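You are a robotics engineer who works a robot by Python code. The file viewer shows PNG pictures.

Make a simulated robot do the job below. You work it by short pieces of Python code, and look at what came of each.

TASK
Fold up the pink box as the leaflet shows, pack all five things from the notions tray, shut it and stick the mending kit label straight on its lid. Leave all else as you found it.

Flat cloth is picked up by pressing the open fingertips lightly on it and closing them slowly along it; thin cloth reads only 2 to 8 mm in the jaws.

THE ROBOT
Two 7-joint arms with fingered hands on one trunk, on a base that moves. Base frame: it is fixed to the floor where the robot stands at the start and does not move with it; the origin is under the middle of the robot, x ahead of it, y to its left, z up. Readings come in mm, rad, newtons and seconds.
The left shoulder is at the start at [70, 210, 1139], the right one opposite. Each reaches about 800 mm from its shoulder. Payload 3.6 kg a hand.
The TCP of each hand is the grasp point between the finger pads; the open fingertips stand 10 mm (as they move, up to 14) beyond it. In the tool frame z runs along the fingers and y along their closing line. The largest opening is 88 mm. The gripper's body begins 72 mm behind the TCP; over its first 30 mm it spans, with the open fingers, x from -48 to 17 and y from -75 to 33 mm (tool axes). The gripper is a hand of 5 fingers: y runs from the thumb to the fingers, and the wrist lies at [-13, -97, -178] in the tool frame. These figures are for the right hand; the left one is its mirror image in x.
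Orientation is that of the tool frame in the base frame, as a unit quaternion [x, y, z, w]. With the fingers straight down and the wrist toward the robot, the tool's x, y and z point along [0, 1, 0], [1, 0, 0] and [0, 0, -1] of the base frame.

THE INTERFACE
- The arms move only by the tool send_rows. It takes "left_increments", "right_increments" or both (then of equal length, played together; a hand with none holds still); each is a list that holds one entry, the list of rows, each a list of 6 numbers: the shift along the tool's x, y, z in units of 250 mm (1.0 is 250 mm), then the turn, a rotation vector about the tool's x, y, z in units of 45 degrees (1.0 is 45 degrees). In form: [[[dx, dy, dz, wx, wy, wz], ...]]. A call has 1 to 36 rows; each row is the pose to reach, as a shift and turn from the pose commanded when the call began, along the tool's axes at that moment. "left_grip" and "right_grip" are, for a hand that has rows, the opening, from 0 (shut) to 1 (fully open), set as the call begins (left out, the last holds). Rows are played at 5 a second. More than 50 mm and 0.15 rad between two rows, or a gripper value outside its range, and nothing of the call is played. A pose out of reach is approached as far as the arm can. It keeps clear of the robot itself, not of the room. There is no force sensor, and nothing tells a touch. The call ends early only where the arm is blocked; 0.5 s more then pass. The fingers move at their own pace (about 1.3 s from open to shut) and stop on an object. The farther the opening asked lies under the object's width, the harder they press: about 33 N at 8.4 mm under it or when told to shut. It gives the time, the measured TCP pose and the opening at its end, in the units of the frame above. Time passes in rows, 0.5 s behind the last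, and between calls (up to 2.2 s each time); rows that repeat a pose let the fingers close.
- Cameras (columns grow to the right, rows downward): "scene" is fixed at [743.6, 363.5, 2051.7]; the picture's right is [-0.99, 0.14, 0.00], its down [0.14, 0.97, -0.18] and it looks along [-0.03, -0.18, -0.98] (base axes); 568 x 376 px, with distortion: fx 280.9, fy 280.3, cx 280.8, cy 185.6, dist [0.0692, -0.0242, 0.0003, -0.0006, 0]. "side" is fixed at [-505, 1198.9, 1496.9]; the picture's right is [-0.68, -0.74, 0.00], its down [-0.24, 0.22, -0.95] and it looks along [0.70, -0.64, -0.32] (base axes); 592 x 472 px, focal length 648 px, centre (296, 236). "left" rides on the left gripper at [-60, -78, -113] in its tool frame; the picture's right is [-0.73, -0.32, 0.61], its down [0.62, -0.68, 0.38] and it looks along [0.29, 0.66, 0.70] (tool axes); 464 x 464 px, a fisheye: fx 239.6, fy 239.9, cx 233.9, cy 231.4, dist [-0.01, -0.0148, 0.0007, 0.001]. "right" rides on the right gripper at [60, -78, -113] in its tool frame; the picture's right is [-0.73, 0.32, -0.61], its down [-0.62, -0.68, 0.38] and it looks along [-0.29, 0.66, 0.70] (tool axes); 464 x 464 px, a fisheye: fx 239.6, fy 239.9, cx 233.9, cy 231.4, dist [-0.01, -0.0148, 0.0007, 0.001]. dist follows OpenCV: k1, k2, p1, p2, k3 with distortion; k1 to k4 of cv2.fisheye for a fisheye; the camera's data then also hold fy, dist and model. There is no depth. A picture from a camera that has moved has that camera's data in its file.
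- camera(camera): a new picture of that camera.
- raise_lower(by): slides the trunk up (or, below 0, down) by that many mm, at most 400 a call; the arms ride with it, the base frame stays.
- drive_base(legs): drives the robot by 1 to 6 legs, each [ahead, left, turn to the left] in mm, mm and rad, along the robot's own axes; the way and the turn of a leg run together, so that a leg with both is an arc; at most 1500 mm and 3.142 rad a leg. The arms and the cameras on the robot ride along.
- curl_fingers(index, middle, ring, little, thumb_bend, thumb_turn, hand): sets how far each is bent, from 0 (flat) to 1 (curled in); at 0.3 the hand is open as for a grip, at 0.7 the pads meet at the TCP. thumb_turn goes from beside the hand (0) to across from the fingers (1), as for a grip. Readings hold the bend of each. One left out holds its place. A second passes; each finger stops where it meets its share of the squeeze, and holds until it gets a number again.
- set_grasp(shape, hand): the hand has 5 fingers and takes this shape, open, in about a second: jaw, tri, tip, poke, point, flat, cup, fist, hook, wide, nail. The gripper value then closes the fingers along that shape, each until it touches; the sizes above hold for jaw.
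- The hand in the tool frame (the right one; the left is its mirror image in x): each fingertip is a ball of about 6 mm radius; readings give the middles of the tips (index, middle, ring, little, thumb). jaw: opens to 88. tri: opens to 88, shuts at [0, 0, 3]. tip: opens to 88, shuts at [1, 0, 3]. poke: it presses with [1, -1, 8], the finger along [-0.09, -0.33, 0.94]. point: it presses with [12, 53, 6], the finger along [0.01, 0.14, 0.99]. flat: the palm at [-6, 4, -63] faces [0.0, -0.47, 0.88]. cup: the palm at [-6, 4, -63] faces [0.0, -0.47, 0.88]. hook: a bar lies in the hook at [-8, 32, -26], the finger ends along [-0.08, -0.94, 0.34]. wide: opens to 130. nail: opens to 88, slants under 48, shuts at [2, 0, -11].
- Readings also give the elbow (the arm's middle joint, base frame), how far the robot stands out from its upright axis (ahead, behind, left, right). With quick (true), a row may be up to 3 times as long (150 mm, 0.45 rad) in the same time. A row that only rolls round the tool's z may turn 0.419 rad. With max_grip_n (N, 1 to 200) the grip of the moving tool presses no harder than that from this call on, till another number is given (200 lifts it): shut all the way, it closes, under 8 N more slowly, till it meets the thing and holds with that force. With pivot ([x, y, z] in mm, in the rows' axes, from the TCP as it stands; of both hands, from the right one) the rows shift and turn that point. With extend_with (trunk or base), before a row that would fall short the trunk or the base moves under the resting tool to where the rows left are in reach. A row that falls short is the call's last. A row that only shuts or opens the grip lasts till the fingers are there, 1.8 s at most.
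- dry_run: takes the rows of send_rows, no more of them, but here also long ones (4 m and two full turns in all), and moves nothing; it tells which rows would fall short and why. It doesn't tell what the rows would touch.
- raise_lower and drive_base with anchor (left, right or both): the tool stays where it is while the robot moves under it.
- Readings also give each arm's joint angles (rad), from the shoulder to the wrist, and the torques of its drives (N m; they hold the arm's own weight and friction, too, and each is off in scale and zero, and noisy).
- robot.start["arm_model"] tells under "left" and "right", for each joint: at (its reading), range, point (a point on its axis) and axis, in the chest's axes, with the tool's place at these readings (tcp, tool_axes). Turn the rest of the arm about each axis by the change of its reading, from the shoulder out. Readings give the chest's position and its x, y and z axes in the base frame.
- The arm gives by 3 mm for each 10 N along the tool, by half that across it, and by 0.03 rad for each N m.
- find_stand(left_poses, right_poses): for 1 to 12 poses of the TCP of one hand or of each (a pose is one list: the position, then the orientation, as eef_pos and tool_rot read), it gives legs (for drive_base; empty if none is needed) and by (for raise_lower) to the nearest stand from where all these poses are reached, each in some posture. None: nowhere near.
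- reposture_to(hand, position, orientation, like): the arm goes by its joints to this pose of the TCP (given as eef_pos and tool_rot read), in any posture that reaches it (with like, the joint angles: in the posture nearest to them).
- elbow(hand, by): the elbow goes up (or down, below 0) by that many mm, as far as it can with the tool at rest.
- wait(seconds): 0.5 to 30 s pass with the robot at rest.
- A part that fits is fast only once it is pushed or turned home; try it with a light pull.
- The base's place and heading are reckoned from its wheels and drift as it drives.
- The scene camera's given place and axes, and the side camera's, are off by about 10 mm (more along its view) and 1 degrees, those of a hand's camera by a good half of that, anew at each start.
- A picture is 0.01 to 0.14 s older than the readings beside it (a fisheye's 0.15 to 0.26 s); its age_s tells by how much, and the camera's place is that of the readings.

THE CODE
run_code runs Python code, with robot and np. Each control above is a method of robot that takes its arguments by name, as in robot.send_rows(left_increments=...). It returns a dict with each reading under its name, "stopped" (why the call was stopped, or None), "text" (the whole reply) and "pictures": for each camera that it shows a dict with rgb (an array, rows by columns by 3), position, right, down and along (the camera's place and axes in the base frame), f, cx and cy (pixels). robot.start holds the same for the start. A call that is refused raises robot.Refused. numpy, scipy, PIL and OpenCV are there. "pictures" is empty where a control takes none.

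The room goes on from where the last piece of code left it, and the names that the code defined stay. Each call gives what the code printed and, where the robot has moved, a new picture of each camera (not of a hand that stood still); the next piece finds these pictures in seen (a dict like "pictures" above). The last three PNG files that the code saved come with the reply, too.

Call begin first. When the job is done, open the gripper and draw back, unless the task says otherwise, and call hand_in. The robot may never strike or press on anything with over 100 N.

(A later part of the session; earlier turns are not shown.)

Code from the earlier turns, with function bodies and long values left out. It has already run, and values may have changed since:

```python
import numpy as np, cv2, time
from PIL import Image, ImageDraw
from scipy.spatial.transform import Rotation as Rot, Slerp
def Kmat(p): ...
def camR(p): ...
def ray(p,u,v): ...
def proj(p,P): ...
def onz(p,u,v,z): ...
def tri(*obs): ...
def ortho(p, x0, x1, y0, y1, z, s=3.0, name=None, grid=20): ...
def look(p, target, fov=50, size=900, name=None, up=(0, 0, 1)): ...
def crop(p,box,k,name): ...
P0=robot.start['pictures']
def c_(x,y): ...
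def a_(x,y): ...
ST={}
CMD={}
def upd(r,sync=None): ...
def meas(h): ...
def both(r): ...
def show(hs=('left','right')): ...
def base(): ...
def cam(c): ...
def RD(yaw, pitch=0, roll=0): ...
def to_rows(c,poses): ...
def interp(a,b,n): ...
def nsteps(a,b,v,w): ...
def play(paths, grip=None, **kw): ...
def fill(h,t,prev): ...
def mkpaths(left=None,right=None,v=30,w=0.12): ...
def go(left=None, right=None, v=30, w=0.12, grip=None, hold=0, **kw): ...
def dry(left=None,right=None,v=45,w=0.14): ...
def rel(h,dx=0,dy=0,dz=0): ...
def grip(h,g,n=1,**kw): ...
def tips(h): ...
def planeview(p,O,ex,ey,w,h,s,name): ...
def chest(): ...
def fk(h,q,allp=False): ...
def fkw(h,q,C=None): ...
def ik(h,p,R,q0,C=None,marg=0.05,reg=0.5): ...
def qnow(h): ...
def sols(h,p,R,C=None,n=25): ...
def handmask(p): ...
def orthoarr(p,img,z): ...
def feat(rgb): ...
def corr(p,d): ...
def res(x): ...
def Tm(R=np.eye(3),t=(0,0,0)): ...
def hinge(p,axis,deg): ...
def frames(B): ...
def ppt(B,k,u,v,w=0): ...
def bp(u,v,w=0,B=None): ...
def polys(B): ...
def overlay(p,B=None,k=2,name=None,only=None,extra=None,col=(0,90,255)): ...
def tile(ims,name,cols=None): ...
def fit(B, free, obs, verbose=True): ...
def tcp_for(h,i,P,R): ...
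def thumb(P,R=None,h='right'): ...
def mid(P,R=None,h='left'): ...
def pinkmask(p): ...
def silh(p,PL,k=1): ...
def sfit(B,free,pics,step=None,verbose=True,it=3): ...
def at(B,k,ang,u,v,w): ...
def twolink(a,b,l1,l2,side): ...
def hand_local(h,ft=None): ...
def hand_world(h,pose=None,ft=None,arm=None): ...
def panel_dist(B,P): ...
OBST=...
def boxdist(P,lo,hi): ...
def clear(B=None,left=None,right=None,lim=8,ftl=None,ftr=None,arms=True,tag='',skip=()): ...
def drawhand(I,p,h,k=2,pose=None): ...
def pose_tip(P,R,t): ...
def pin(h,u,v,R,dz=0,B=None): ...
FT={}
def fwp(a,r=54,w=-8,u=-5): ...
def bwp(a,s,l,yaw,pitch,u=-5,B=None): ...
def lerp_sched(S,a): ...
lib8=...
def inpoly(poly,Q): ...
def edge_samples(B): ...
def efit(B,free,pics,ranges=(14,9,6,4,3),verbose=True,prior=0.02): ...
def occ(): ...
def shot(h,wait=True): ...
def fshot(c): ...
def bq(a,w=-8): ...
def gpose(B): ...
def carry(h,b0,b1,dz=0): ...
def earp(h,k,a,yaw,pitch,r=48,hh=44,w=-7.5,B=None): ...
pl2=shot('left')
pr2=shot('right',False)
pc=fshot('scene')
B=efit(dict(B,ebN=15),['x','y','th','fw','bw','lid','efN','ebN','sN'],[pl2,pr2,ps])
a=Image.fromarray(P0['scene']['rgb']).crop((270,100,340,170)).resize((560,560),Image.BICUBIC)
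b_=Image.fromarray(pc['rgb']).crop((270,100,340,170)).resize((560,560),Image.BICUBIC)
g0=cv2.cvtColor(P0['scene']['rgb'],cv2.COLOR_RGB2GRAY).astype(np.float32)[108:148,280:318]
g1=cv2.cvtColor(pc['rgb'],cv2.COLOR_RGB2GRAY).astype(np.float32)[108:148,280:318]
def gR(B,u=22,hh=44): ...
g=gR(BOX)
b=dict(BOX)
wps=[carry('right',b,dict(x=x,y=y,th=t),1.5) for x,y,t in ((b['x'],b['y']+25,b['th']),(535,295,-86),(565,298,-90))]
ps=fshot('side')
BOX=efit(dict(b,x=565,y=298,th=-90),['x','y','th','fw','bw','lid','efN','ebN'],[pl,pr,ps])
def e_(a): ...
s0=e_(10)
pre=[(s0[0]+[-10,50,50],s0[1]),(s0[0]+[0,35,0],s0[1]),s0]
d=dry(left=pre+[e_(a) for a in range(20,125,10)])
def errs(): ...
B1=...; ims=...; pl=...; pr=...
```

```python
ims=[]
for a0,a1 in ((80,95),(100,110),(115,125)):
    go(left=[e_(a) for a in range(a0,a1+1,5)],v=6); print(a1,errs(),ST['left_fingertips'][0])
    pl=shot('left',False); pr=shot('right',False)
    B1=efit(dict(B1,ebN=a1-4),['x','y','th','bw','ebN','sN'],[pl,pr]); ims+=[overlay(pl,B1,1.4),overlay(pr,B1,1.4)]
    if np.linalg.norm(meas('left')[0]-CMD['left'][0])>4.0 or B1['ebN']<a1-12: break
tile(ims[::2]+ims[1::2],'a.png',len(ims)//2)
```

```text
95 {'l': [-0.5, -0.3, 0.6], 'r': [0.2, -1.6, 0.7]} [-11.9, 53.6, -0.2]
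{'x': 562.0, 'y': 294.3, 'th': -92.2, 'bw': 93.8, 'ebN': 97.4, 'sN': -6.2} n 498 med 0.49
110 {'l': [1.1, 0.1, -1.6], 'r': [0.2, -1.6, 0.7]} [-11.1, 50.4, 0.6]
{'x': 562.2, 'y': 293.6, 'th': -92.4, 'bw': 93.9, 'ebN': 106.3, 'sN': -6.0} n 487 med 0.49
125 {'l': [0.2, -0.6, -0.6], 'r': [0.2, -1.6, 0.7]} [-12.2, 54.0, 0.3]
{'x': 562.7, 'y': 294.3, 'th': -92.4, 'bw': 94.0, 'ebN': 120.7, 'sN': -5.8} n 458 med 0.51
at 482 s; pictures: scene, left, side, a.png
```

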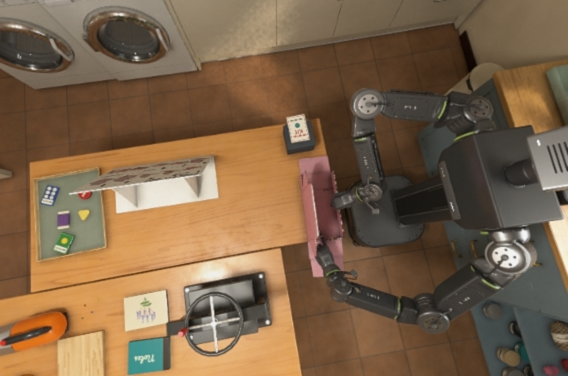

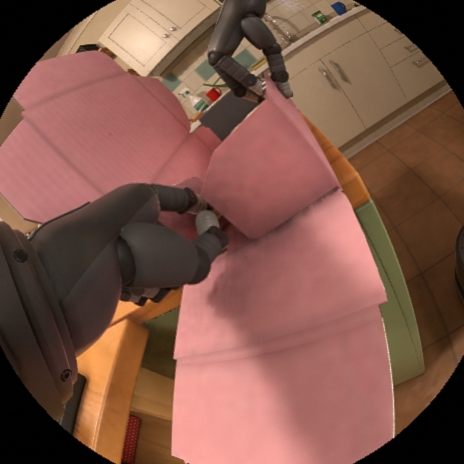

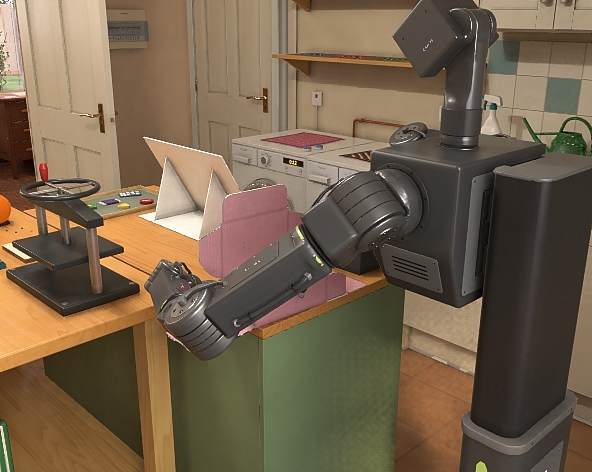

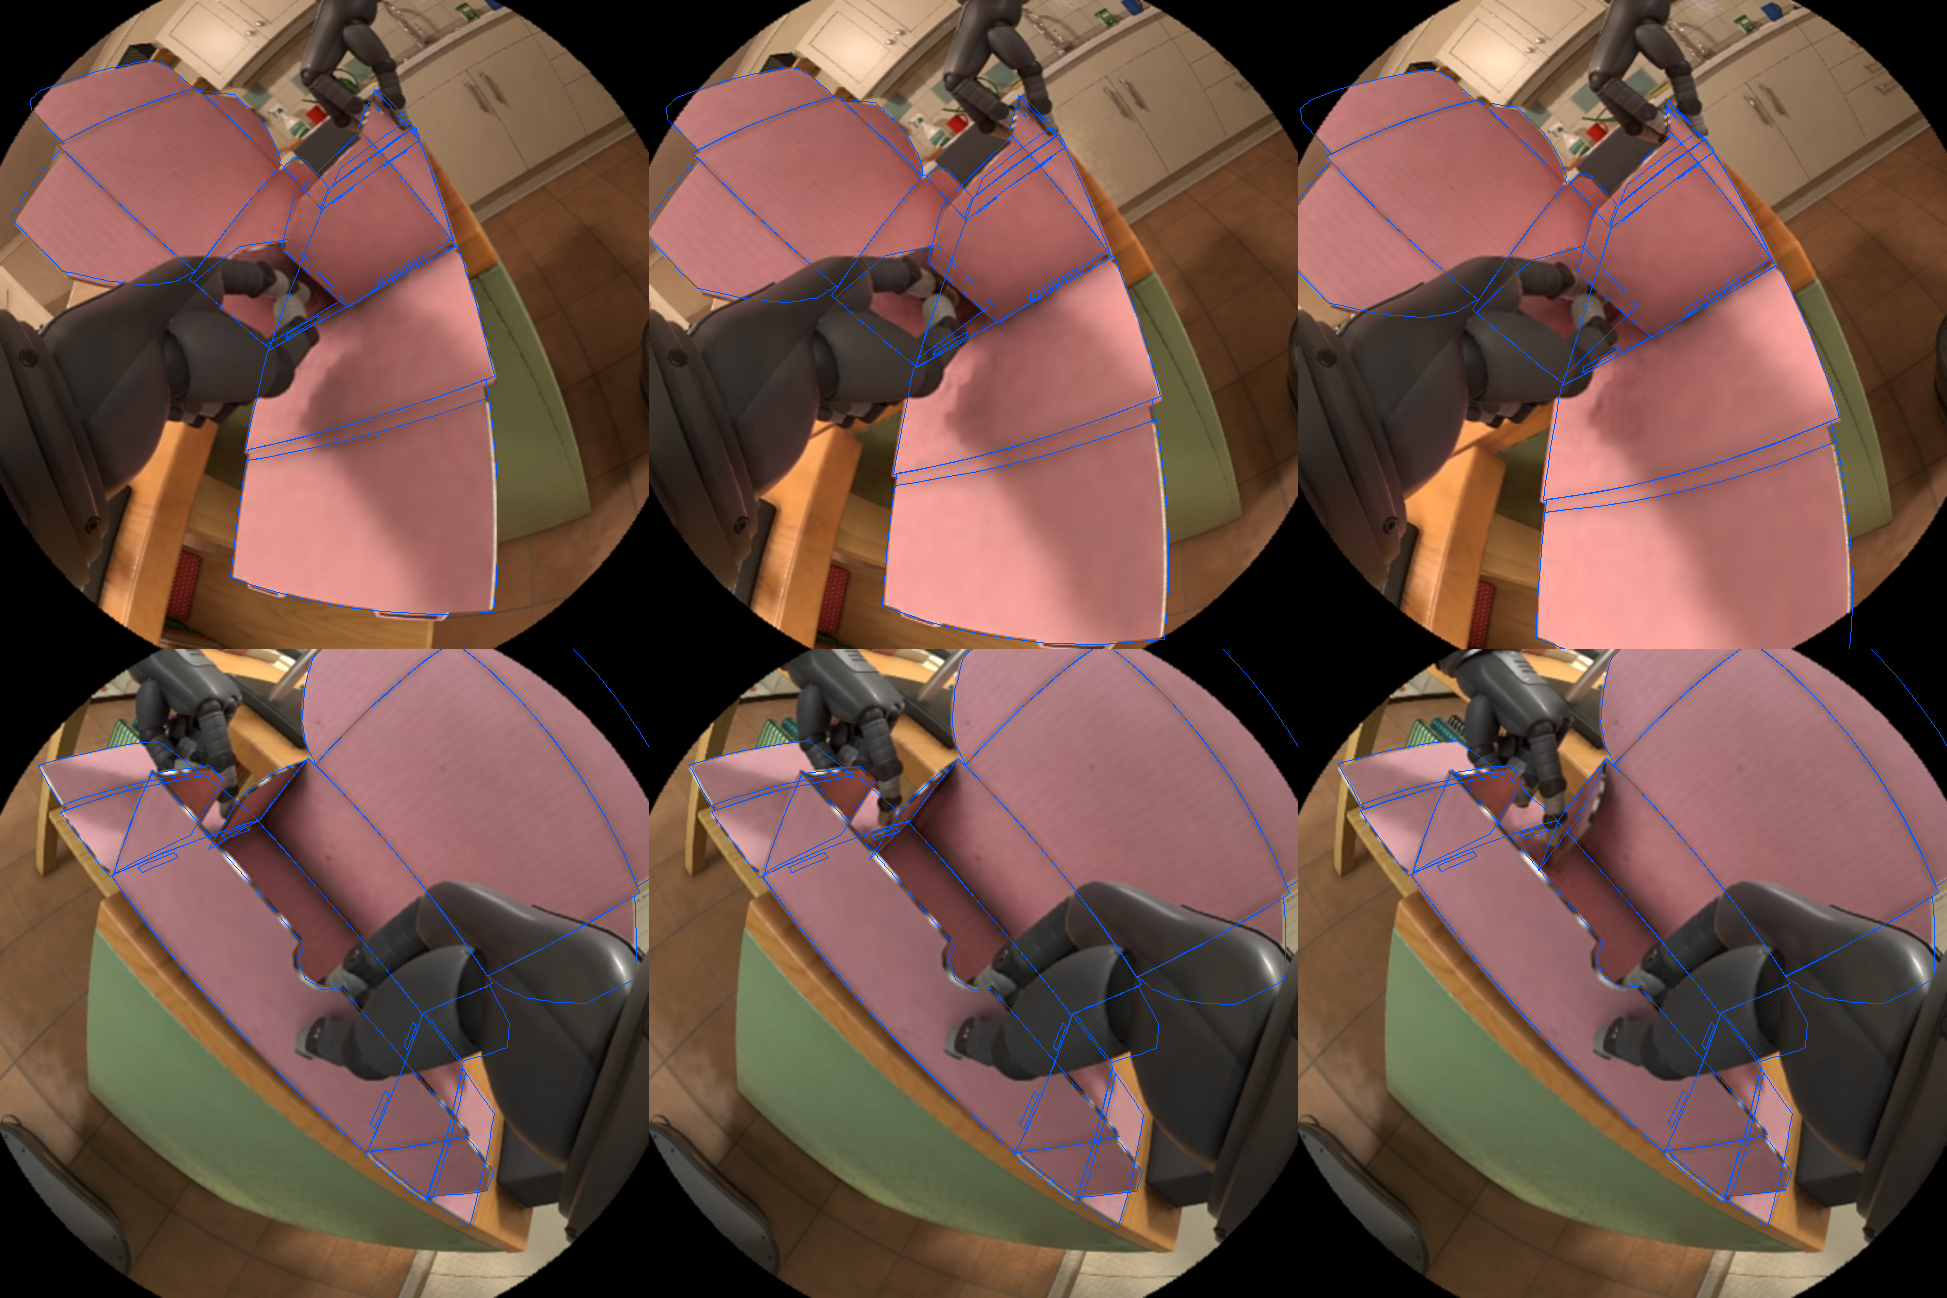

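```python
go(left=[e_(a) for a in range(115,59,-11)],v=9)
go(left=[rel('left',0,40,10),([530,510,1000],RD(-75,0))],v=20)
pl=shot('left'); pr=shot('right',False)
BOX=efit(dict(B1,ebN=92),['x','y','th','fw','bw','lid','efN','ebN','sN'],[pl,pr])
tile([overlay(pl,BOX),overlay(pr,BOX)],'a.png',2)
```

```text
{'x': 562.3, 'y': 295.1, 'th': -92.1, 'fw': 91.3, 'bw': 94.6, 'lid': -3.5, 'efN': 84.5, 'ebN': 86.8, 'sN': -6.0} n 547 med 0.48
at 488 s; pictures: scene, left, side, a.png
```

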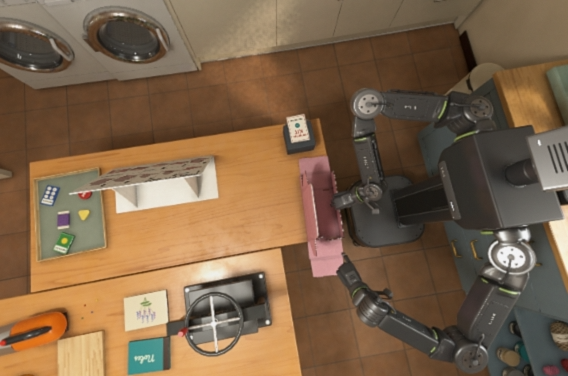

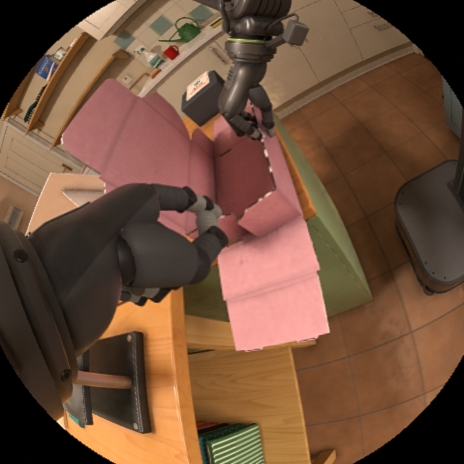

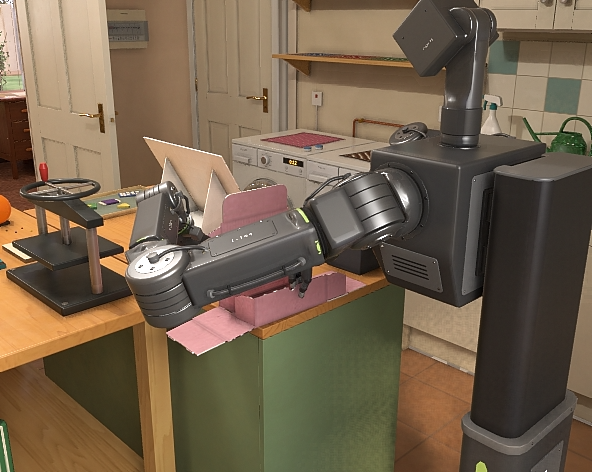

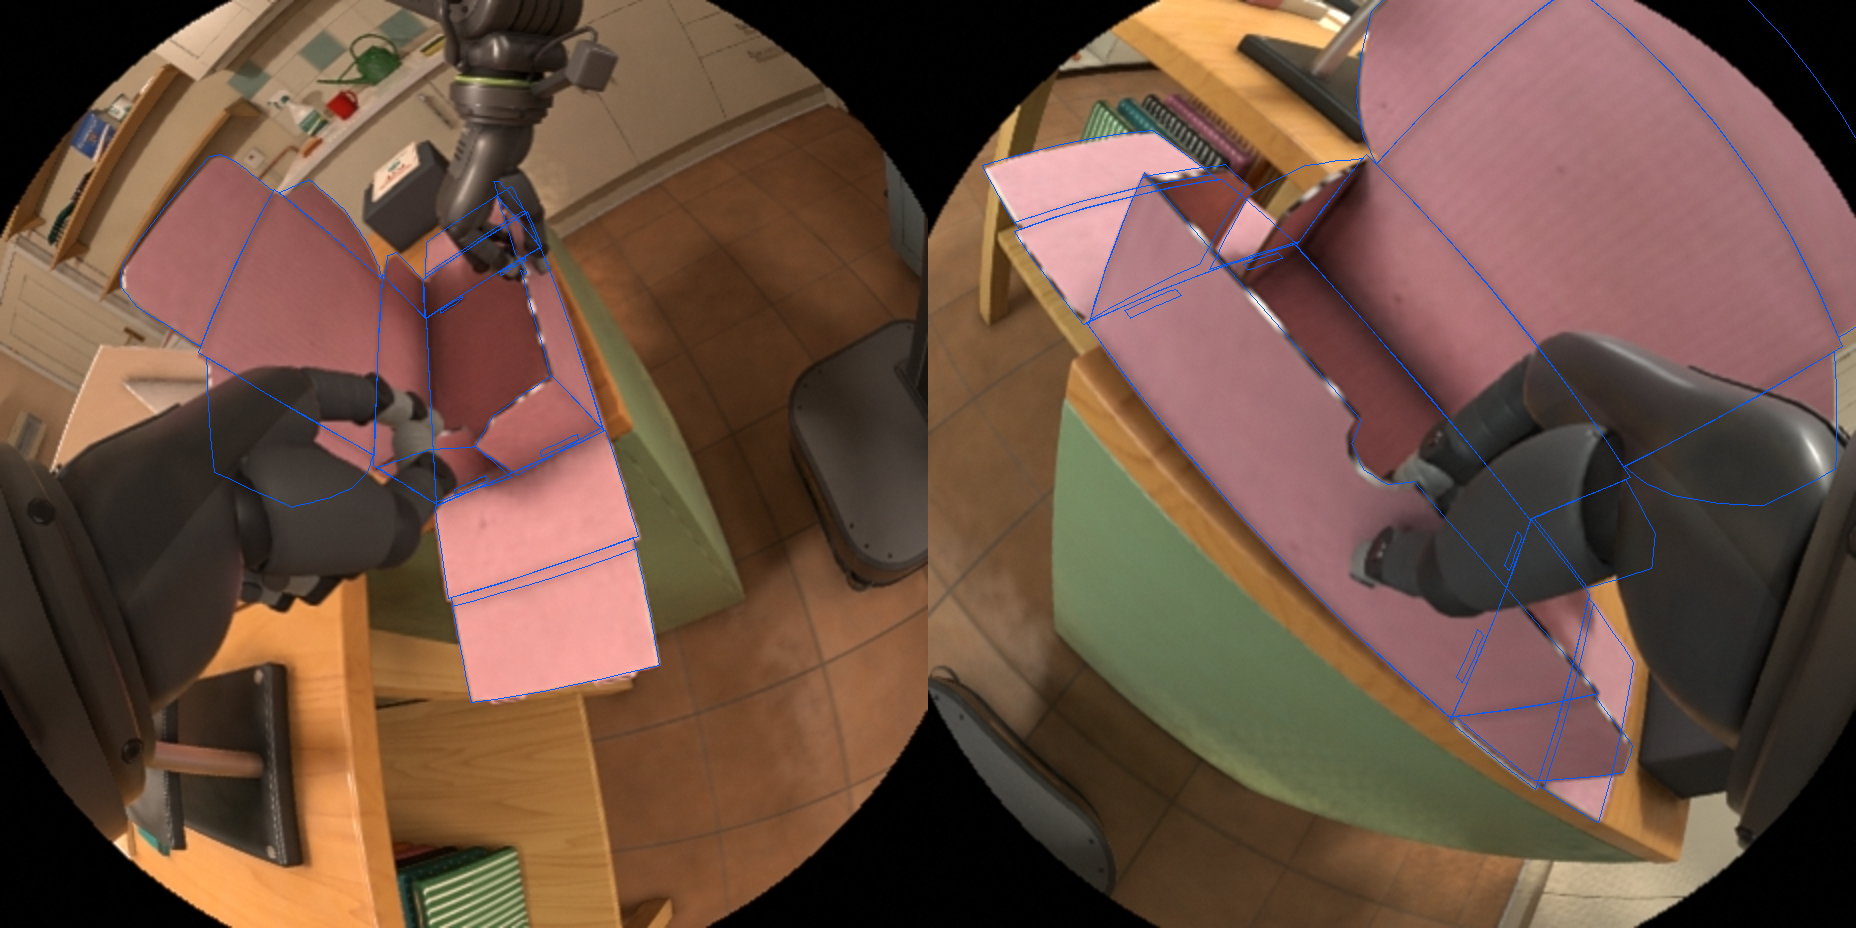

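```python
BOX=efit(dict(BOX,ebN=104),['ebN'],[pl,pr],ranges=(6,4,3))
OBST['disp']=((546,-135,861),(668,16,940))
grip('right',0.45,n=6); go(right=[rel('right',0,0,70),([470,120,1030],RD(45,10))],v=18)
upd(robot.set_grasp(shape='point',hand='right')); upd(robot.set_grasp(shape='jaw',hand='left')); grip('left',0.45,n=5,max_grip_n=25)
FT['point','right']=np.array(ST['right_fingertips']); print(FT['point','right'])
def gL(B,u=-22,hh=44): return (ppt(B,'fw',u,-68-hh,-0.8),RD(81+B['th'],3))
g=gL(BOX,52)
def ef_(a): return earp('right','efF',a,70,14,r=50,hh=30)
def eb_(a): return earp('right','ebF',a,62+max(0,a-40)*0.15,10,r=52,hh=28)
for a in (-15,20,60,90,124): clear(dict(BOX,efF=max(a,0)),left=g,right=ef_(a),tag=('f',a),skip=('base','table'),lim=14)
g2=gL(BOX,-22)
for a in (-18,0,20,60,90,120): clear(dict(BOX,efF=88,ebF=max(a,0)),left=g,right=eb_(a),tag=('b',a),skip=('base','table'),lim=14)
```

```text
{'ebN': 102.7} n 542 med 0.5
[[ 11.6  53.3   0.4]
 [ -8.   -6.3 -47.4]
 [-21.2  -8.2 -52.1]
 [-31.3  -8.3 -55.9]
 [ 15.4  25.8 -23.2]]
('f', -15) hands 90 (ixT/ixT) R-efF:ixT=13,ix3=13,ix2=13
('f', 20) hands 84 (ixT/ixT) R-efF:ixT=0,ix3=1,ix2=2
('f', 60) hands 66 (ix3/ixT) R-efF:ixT=0,ix3=3,ix2=5
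('f', 90) hands 45 (ix2/ix2) R-efF:ixT=0,ix3=3,ix2=6
('f', 124) hands 17 (ix2/ix2) L-efF:ix2=9,ix3=13 | R-efF:ixT=0,ix3=2,ix2=4
('b', -18) hands 139 (ix2/ix2) R-ebF:thT=4,th2=11
('b', 0) hands 130 (ix2/ix2) R-ebF:ix2=0,ix3=0,ixT=0
('b', 20) hands 118 (ix2/ix2) R-ebF:ixT=0,ix3=1,ix2=1
('b', 60) hands 85 (ix2/ix2) R-ebF:ixT=0,ix3=2,ix2=4
('b', 90) hands 59 (ix2/ix2) R-efF:ixT=10,ix3=10,ix2=11 | R-ebF:ixT=0,ix3=2,ix2=4
('b', 120) hands 45 (ix2/ix2) R-efF:thT=4,th2=11,ix1=14 | R-ebF:ixT=0,ix3=1,ix2=3 | R-dF:lt0=10,palm=14
at 498 s; pictures: scene, right, left, side
```

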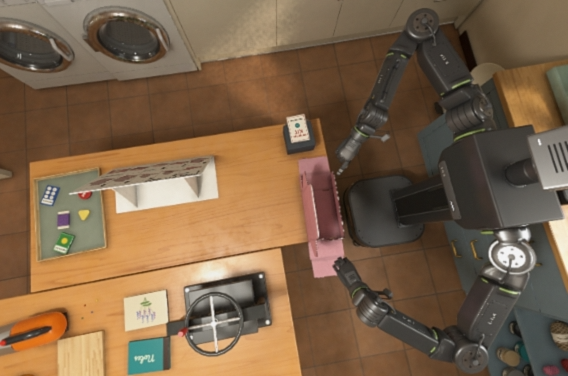

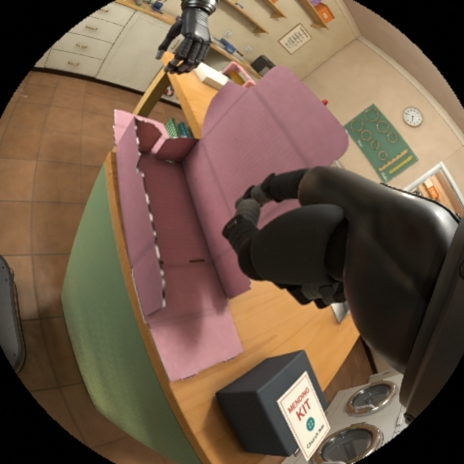

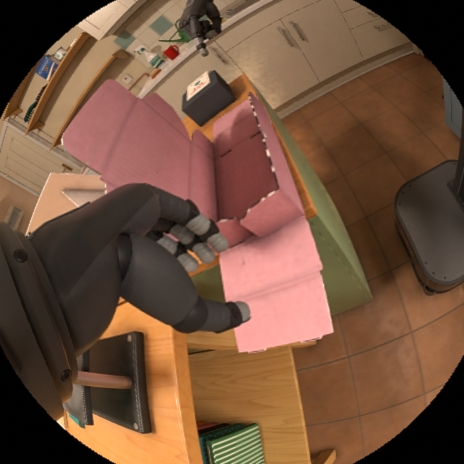

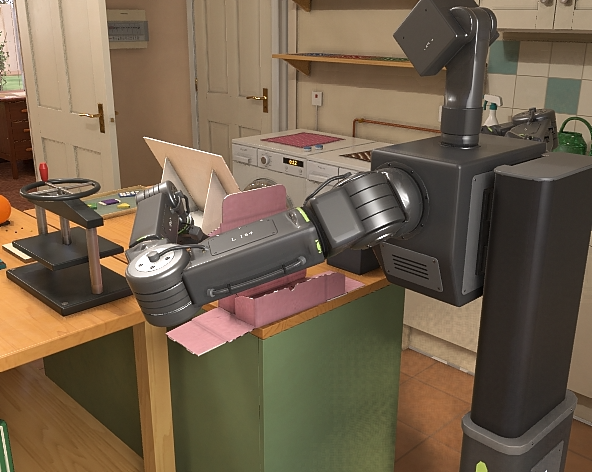

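```python
pl=shot('left'); pr=shot('right',False)
BOX=efit(BOX,['x','y','th','fw','bw','lid','efN','ebN','sN'],[pl,pr])
g=(gL(BOX,42)[0],RD(82+BOX['th'],8))
wl=[([470,400,1020],RD(-30,5)),(g[0]+[0,0,60],g[1]),g]
d=dry(left=wl); assert 'every row' in d['text']
go(left=wl[:2],v=20); go(left=wl[2:],v=12); grip('left',0,n=8,max_grip_n=25); go(left=[rel('left',0,0,-2.5)]); show(['left']); print(ST['left_fingertips'])
pl=shot('left'); pr=shot('right',False)
BOX=efit(BOX,['x','y','th','fw','bw'],[pl,pr])
s0=eb_(-14); pre=[(s0[0]+[-15,-35,70],s0[1]),(s0[0]+[0,-25,12],s0[1]),s0]
for w_ in pre: clear(BOX,right=w_,skip=('base','table','fw'),lim=12)
d=dry(right=pre+[eb_(a) for a in range(0,121,10)]); assert 'every row' in d['text']
go(right=pre,v=16)
ims=[]; B1=dict(BOX)
for a0,a1 in ((-10,35),(40,75),(80,100),(105,115)):
    go(right=[eb_(a) for a in range(a0,a1+1,5)],v=6); print(a1,errs(),ST['right_fingertips'][0])
    pl=shot('left',False); pr=shot('right',False)
    B1=efit(dict(B1,ebF=a1-3),['x','y','th','bw','ebF'],[pl,pr]); ims+=[overlay(pl,B1,1.05),overlay(pr,B1,1.05)]
    if np.linalg.norm(meas('right')[0]-CMD['right'][0])>4.0 or B1['ebF']<a1-12 or abs(B1['th']-BOX['th'])>3: break
tile(ims[::2]+ims[1::2],'a.png',len(ims)//2)
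```

```text
{'x': 561.0, 'y': 298.2, 'th': -91.5, 'fw': 91.5, 'bw': 93.7, 'lid': -2.4, 'efN': 85.9, 'ebN': 99.0, 'sN': -5.8} n 740 med 0.48
left hand would fall short: row 3, 4, 5, 6, 7, 8, 9, 10, 11, 12 (row 3: joint 6, 7 at its end (1 is at the shoulder); short by 4.0 mm and 0.017 rad; another posture of the arm reaches the last pose; with extend_with the robot looks for a place from which the rows are in reach)
left fingertips at the last pose, as now bent (base frame): [[518.0, 249.0, 907.0], [521.0, 262.0, 907.0], [523.0, 276.0, 910.0], [525.0, 289.0, 921.0], [468.0, 262.0, 900.0]]
Traceback (most recent call last):
  File "code63", line 6, in <module>
    d=dry(left=wl); assert 'every row' in d['text']
                           ^^^^^^^^^^^^^^^^^^^^^^^^
AssertionError
at 499 s; pictures: scene, side
```

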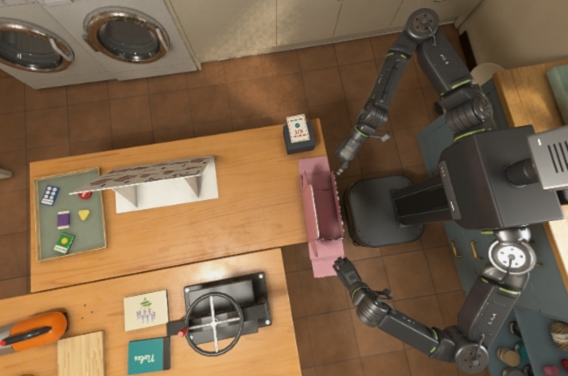

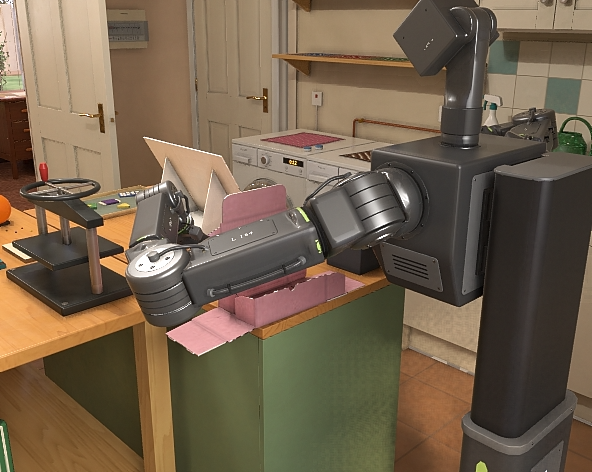

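```python
go(left=[([420,640,1130],RD(-40,5))],v=25)
def repost(h,p,R,like=None):
    q,e=ik(h,p,R,np.array(like if like is not None else [1.6,0.9,-1.8,1.9,1.0,-0.8,0.9]),reg=1.); print('like',q.round(2).tolist(),round(e,1))
    upd(robot.reposture_to(hand=h,position=[float(x) for x in p],orientation=R.as_quat().tolist(),like=[float(x) for x in q]),[h]); show([h])
repost('left',[500,600,1130],RD(-15,5))
d=dry(left=wl); assert 'every row' in d['text']
go(left=wl[:2],v=20); go(left=wl[2:],v=12); grip('left',0,n=8,max_grip_n=25); go(left=[rel('left',0,0,-2.5)]); show(['left']); print(ST['left_fingertips'])
pl=shot('left'); pr=shot('right',False)
BOX=efit(BOX,['x','y','th','fw','bw'],[pl,pr])
s0=eb_(-14); pre=[(s0[0]+[-15,-35,70],s0[1]),(s0[0]+[0,-25,12],s0[1]),s0]
for w_ in pre: clear(BOX,right=w_,skip=('base','table','fw'),lim=12)
d=dry(right=pre+[eb_(a) for a in range(0,121,10)])
tile([overlay(pl,BOX),overlay(pr,BOX)],'a.png',2)
```

```text
like [1.84, 1.51, -1.58, 2.22, 1.4, -1.1, 0.5] 0.0
left pos [ 499.9  599.  1130.2] err [0. 0. 0.] rot err deg [0. 0. 0.] w 39.8 q [1.31, 1.51, -1.07, 2.23, 1.37, -1.12, 0.5] elb [165.0, 807.5, 1236.7]
every row is in reach
left fingertips at the last pose, as now bent (base frame): [[518.0, 249.0, 909.0], [520.0, 263.0, 909.0], [523.0, 277.0, 912.0], [525.0, 289.0, 923.0], [469.0, 262.0, 901.0]]
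left pos [493.6 257.8 908.6] err [ 1.3 -0.2  4.1] rot err deg [-0.2 -0.3 -0. ] w 0.2 q [1.53, 0.21, -2.11, 2.0, 0.47, -1.33, 2.0] elb [419.9, 545.1, 1207.4]
[[-4.5, 7.5, 3.2], [9.1, 2.9, 3.3], [22.7, -0.9, 0.4], [35.5, -0.4, -10.2], [-2.3, -3.6, 1.9]]
{'x': 556.7, 'y': 306.1, 'th': -90.8, 'fw': 104.6, 'bw': 98.7} n 337 med 0.6
 hands 159 (ix1/ixT) 
 hands 162 (ix1/ix2) 
 hands 147 (ix2/ix3) R-ebF:thT=4
every row is in reach
right fingertips at the last pose, as now bent (base frame): [[572.0, 220.0, 884.0], [572.0, 151.0, 922.0], [583.0, 145.0, 925.0], [593.0, 141.0, 928.0], [560.0, 192.0, 902.0]]
at 515 s; pictures: scene, left, side, a.png
```

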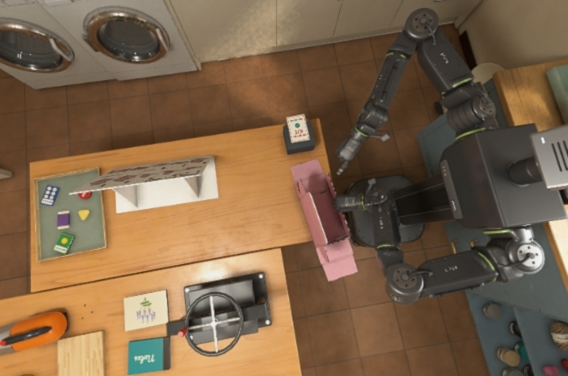

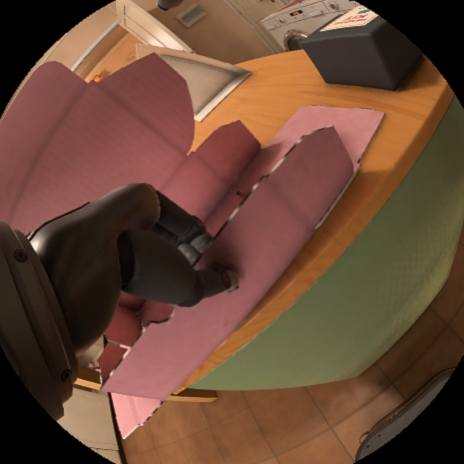

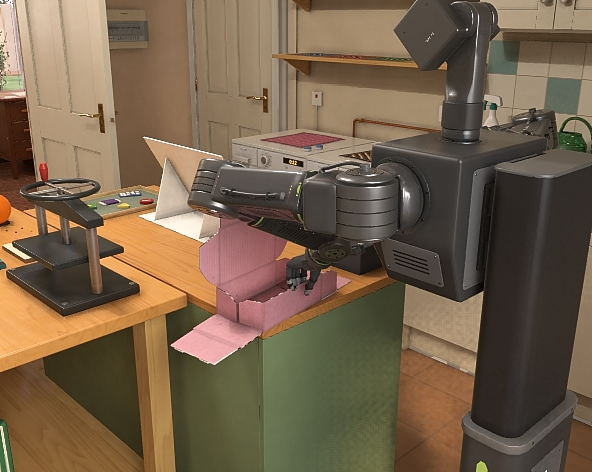

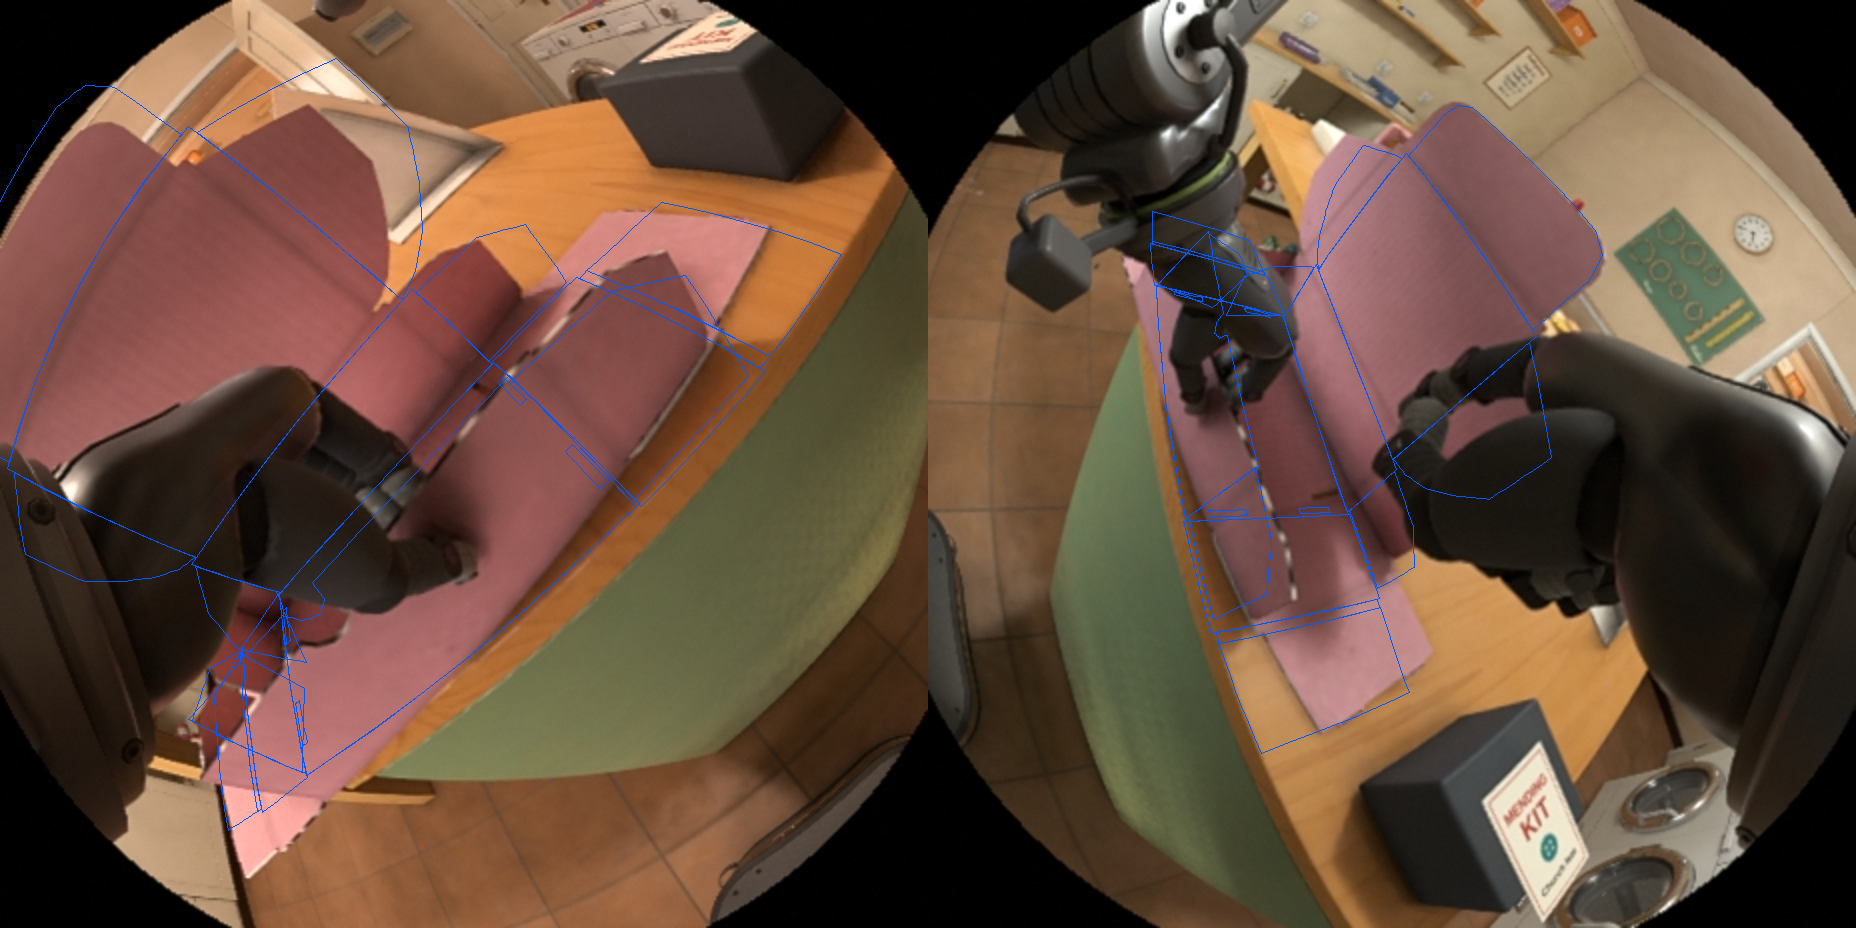

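```python
src=lib8.replace("    return B\ndef occ","    B['score']=float(np.sum(abs(s.fun)<1.0))\n    return B\ndef occ")
exec(src); lib8=src; open('lib8.py','w').write(lib8)
def mfit(B,free,pics,starts):
    best=None
    for st in starts:
        b=dict(B); b.update(st); b=efit(b,free,pics,verbose=False)
        if best is None or b['score']>best['score']: best=b
    print({k:best[k] for k in free},best['score']); return best
def about(B,P,dth):
    c=np.array([B['x'],B['y'],0]); P=np.array([P[0],P[1],0]); c2=P+Rot.from_euler('z',dth,degrees=True).apply(c-P); return dict(x=c2[0],y=c2[1],th=B['th']+dth)
Bp=dict(BOX,x=561,y=298.2,th=-91.5,fw=91.5,bw=93.7)
BOX=mfit(Bp,['x','y','th','fw','bw'],[pl,pr],[about(Bp,meas('left')[0],d) for d in (7,10,13,16)])
tile([overlay(pl,BOX),overlay(pr,BOX)],'a.png',2)
```

```text
{'x': 554.3, 'y': 309.4, 'th': -80.7, 'fw': 89.9, 'bw': 94.3} 402.0
at 515 s; pictures: a.png
```

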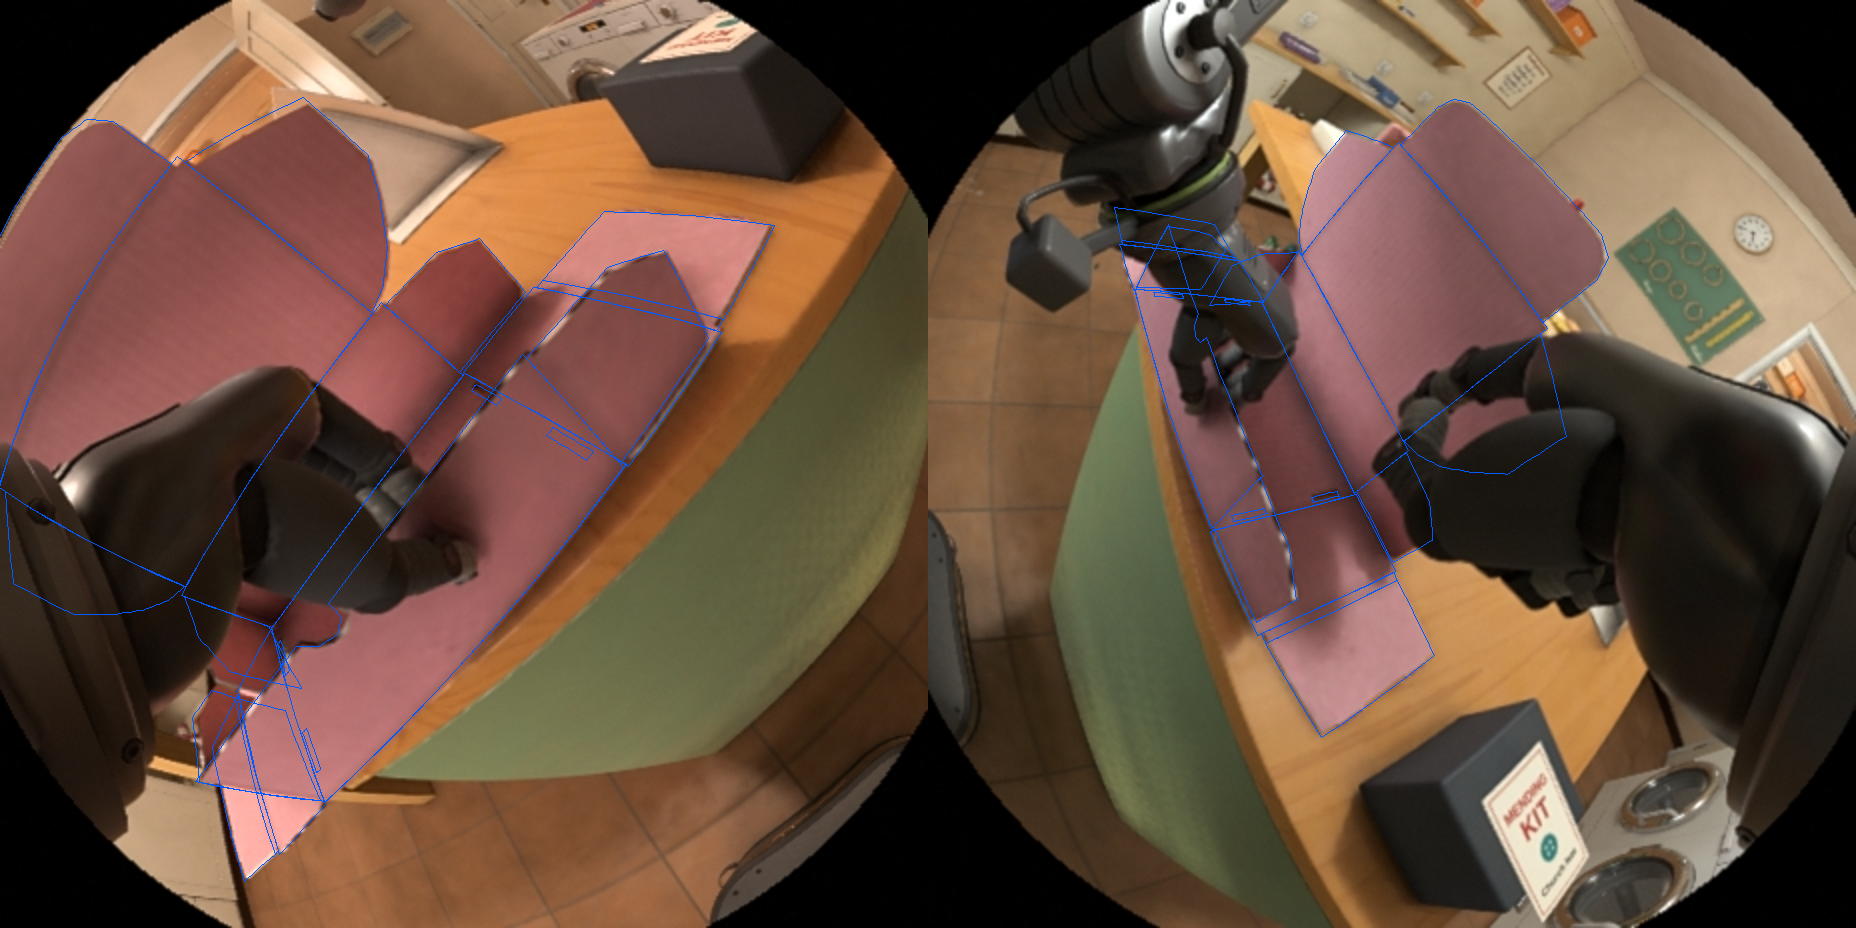

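```python
b=dict(BOX)
go(left=[rel('left',0,0,4.5)],v=4); go(left=[carry('left',b,dict(x=563,y=302,th=-93))],v=6,w=0.04); go(left=[rel('left',0,0,-4)],v=4); show(['left'])
pl=shot('left'); pr=shot('right',False)
BOX=mfit(b,['x','y','th','fw','bw'],[pl,pr],[dict(x=563,y=302,th=-93),dict(x=561,y=304,th=-90)])
s0=eb_(-14); pre=[(s0[0]+[-15,-35,70],s0[1]),(s0[0]+[0,-25,12],s0[1]),s0]
for w_ in pre: clear(BOX,right=w_,skip=('base','table','fw'),lim=12)
d=dry(right=pre+[eb_(a) for a in range(0,121,10)]); assert 'every row' in d['text']
go(right=pre,v=16)
ims=[]; B1=dict(BOX)
for a0,a1 in ((-10,35),(40,75),(80,100),(105,115)):
    go(right=[eb_(a) for a in range(a0,a1+1,5)],v=6); print(a1,errs(),ST['right_fingertips'][0])
    pl=shot('left',False); pr=shot('right',False)
    B1=efit(dict(B1,ebF=a1-3),['x','y','th','bw','ebF'],[pl,pr]); ims+=[overlay(pl,B1,1.05),overlay(pr,B1,1.05)]
    if np.linalg.norm(meas('right')[0]-CMD['right'][0])>4.0 or B1['ebF']<a1-12 or abs(B1['th']-BOX['th'])>3: break
tile(ims[::2]+ims[1::2],'a.png',len(ims)//2)
```

```text
left pos [492.4 265.2 907.4] err [1.  0.2 2.4] rot err deg [-0.5 -0.2  0.2] w 0.2 q [1.58, 0.29, -2.17, 2.04, 0.38, -1.12, 1.9] elb [418.5, 569.5, 1221.4]
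{'x': 565.5, 'y': 300.9, 'th': -94.8, 'fw': 89.1, 'bw': 94.7} 418.0
 hands 171 (ix1/ixT) 
 hands 174 (ix2/ixT) 
 hands 158 (ix2/ix3) R-ebF:thT=5,ix2=11
every row is in reach
right fingertips at the last pose, as now bent (base frame): [[576.0, 214.0, 887.0], [576.0, 145.0, 925.0], [588.0, 139.0, 929.0], [597.0, 135.0, 932.0], [564.0, 186.0, 905.0]]
35 {'l': [1.0, 0.4, 2.4], 'r': [1.1, 0.8, 1.3]} [12.1, 51.3, -0.1]
{'x': 566.1, 'y': 300.2, 'th': -94.8, 'bw': 93.9, 'ebF': 34.9} n 579 med 0.49
75 {'l': [1.1, 0.4, 2.4], 'r': [0.9, -1.3, -0.1]} [12.3, 51.8, -0.7]
{'x': 564.7, 'y': 301.4, 'th': -95.2, 'bw': 95.3, 'ebF': 70.1} n 515 med 0.57
100 {'l': [1.2, 0.6, 2.4], 'r': [0.2, -0.2, 0.8]} [12.3, 51.8, -0.7]
{'x': 565.9, 'y': 300.4, 'th': -94.7, 'bw': 94.5, 'ebF': 95.4} n 487 med 0.47
115 {'l': [1.2, 0.6, 2.3], 'r': [-0.9, -0.6, 1.3]} [11.7, 52.7, -0.3]
{'x': 566.4, 'y': 300.0, 'th': -94.8, 'bw': 94.1, 'ebF': 111.3} n 471 med 0.49
at 530 s; pictures: scene, right, left, side, a.png
```

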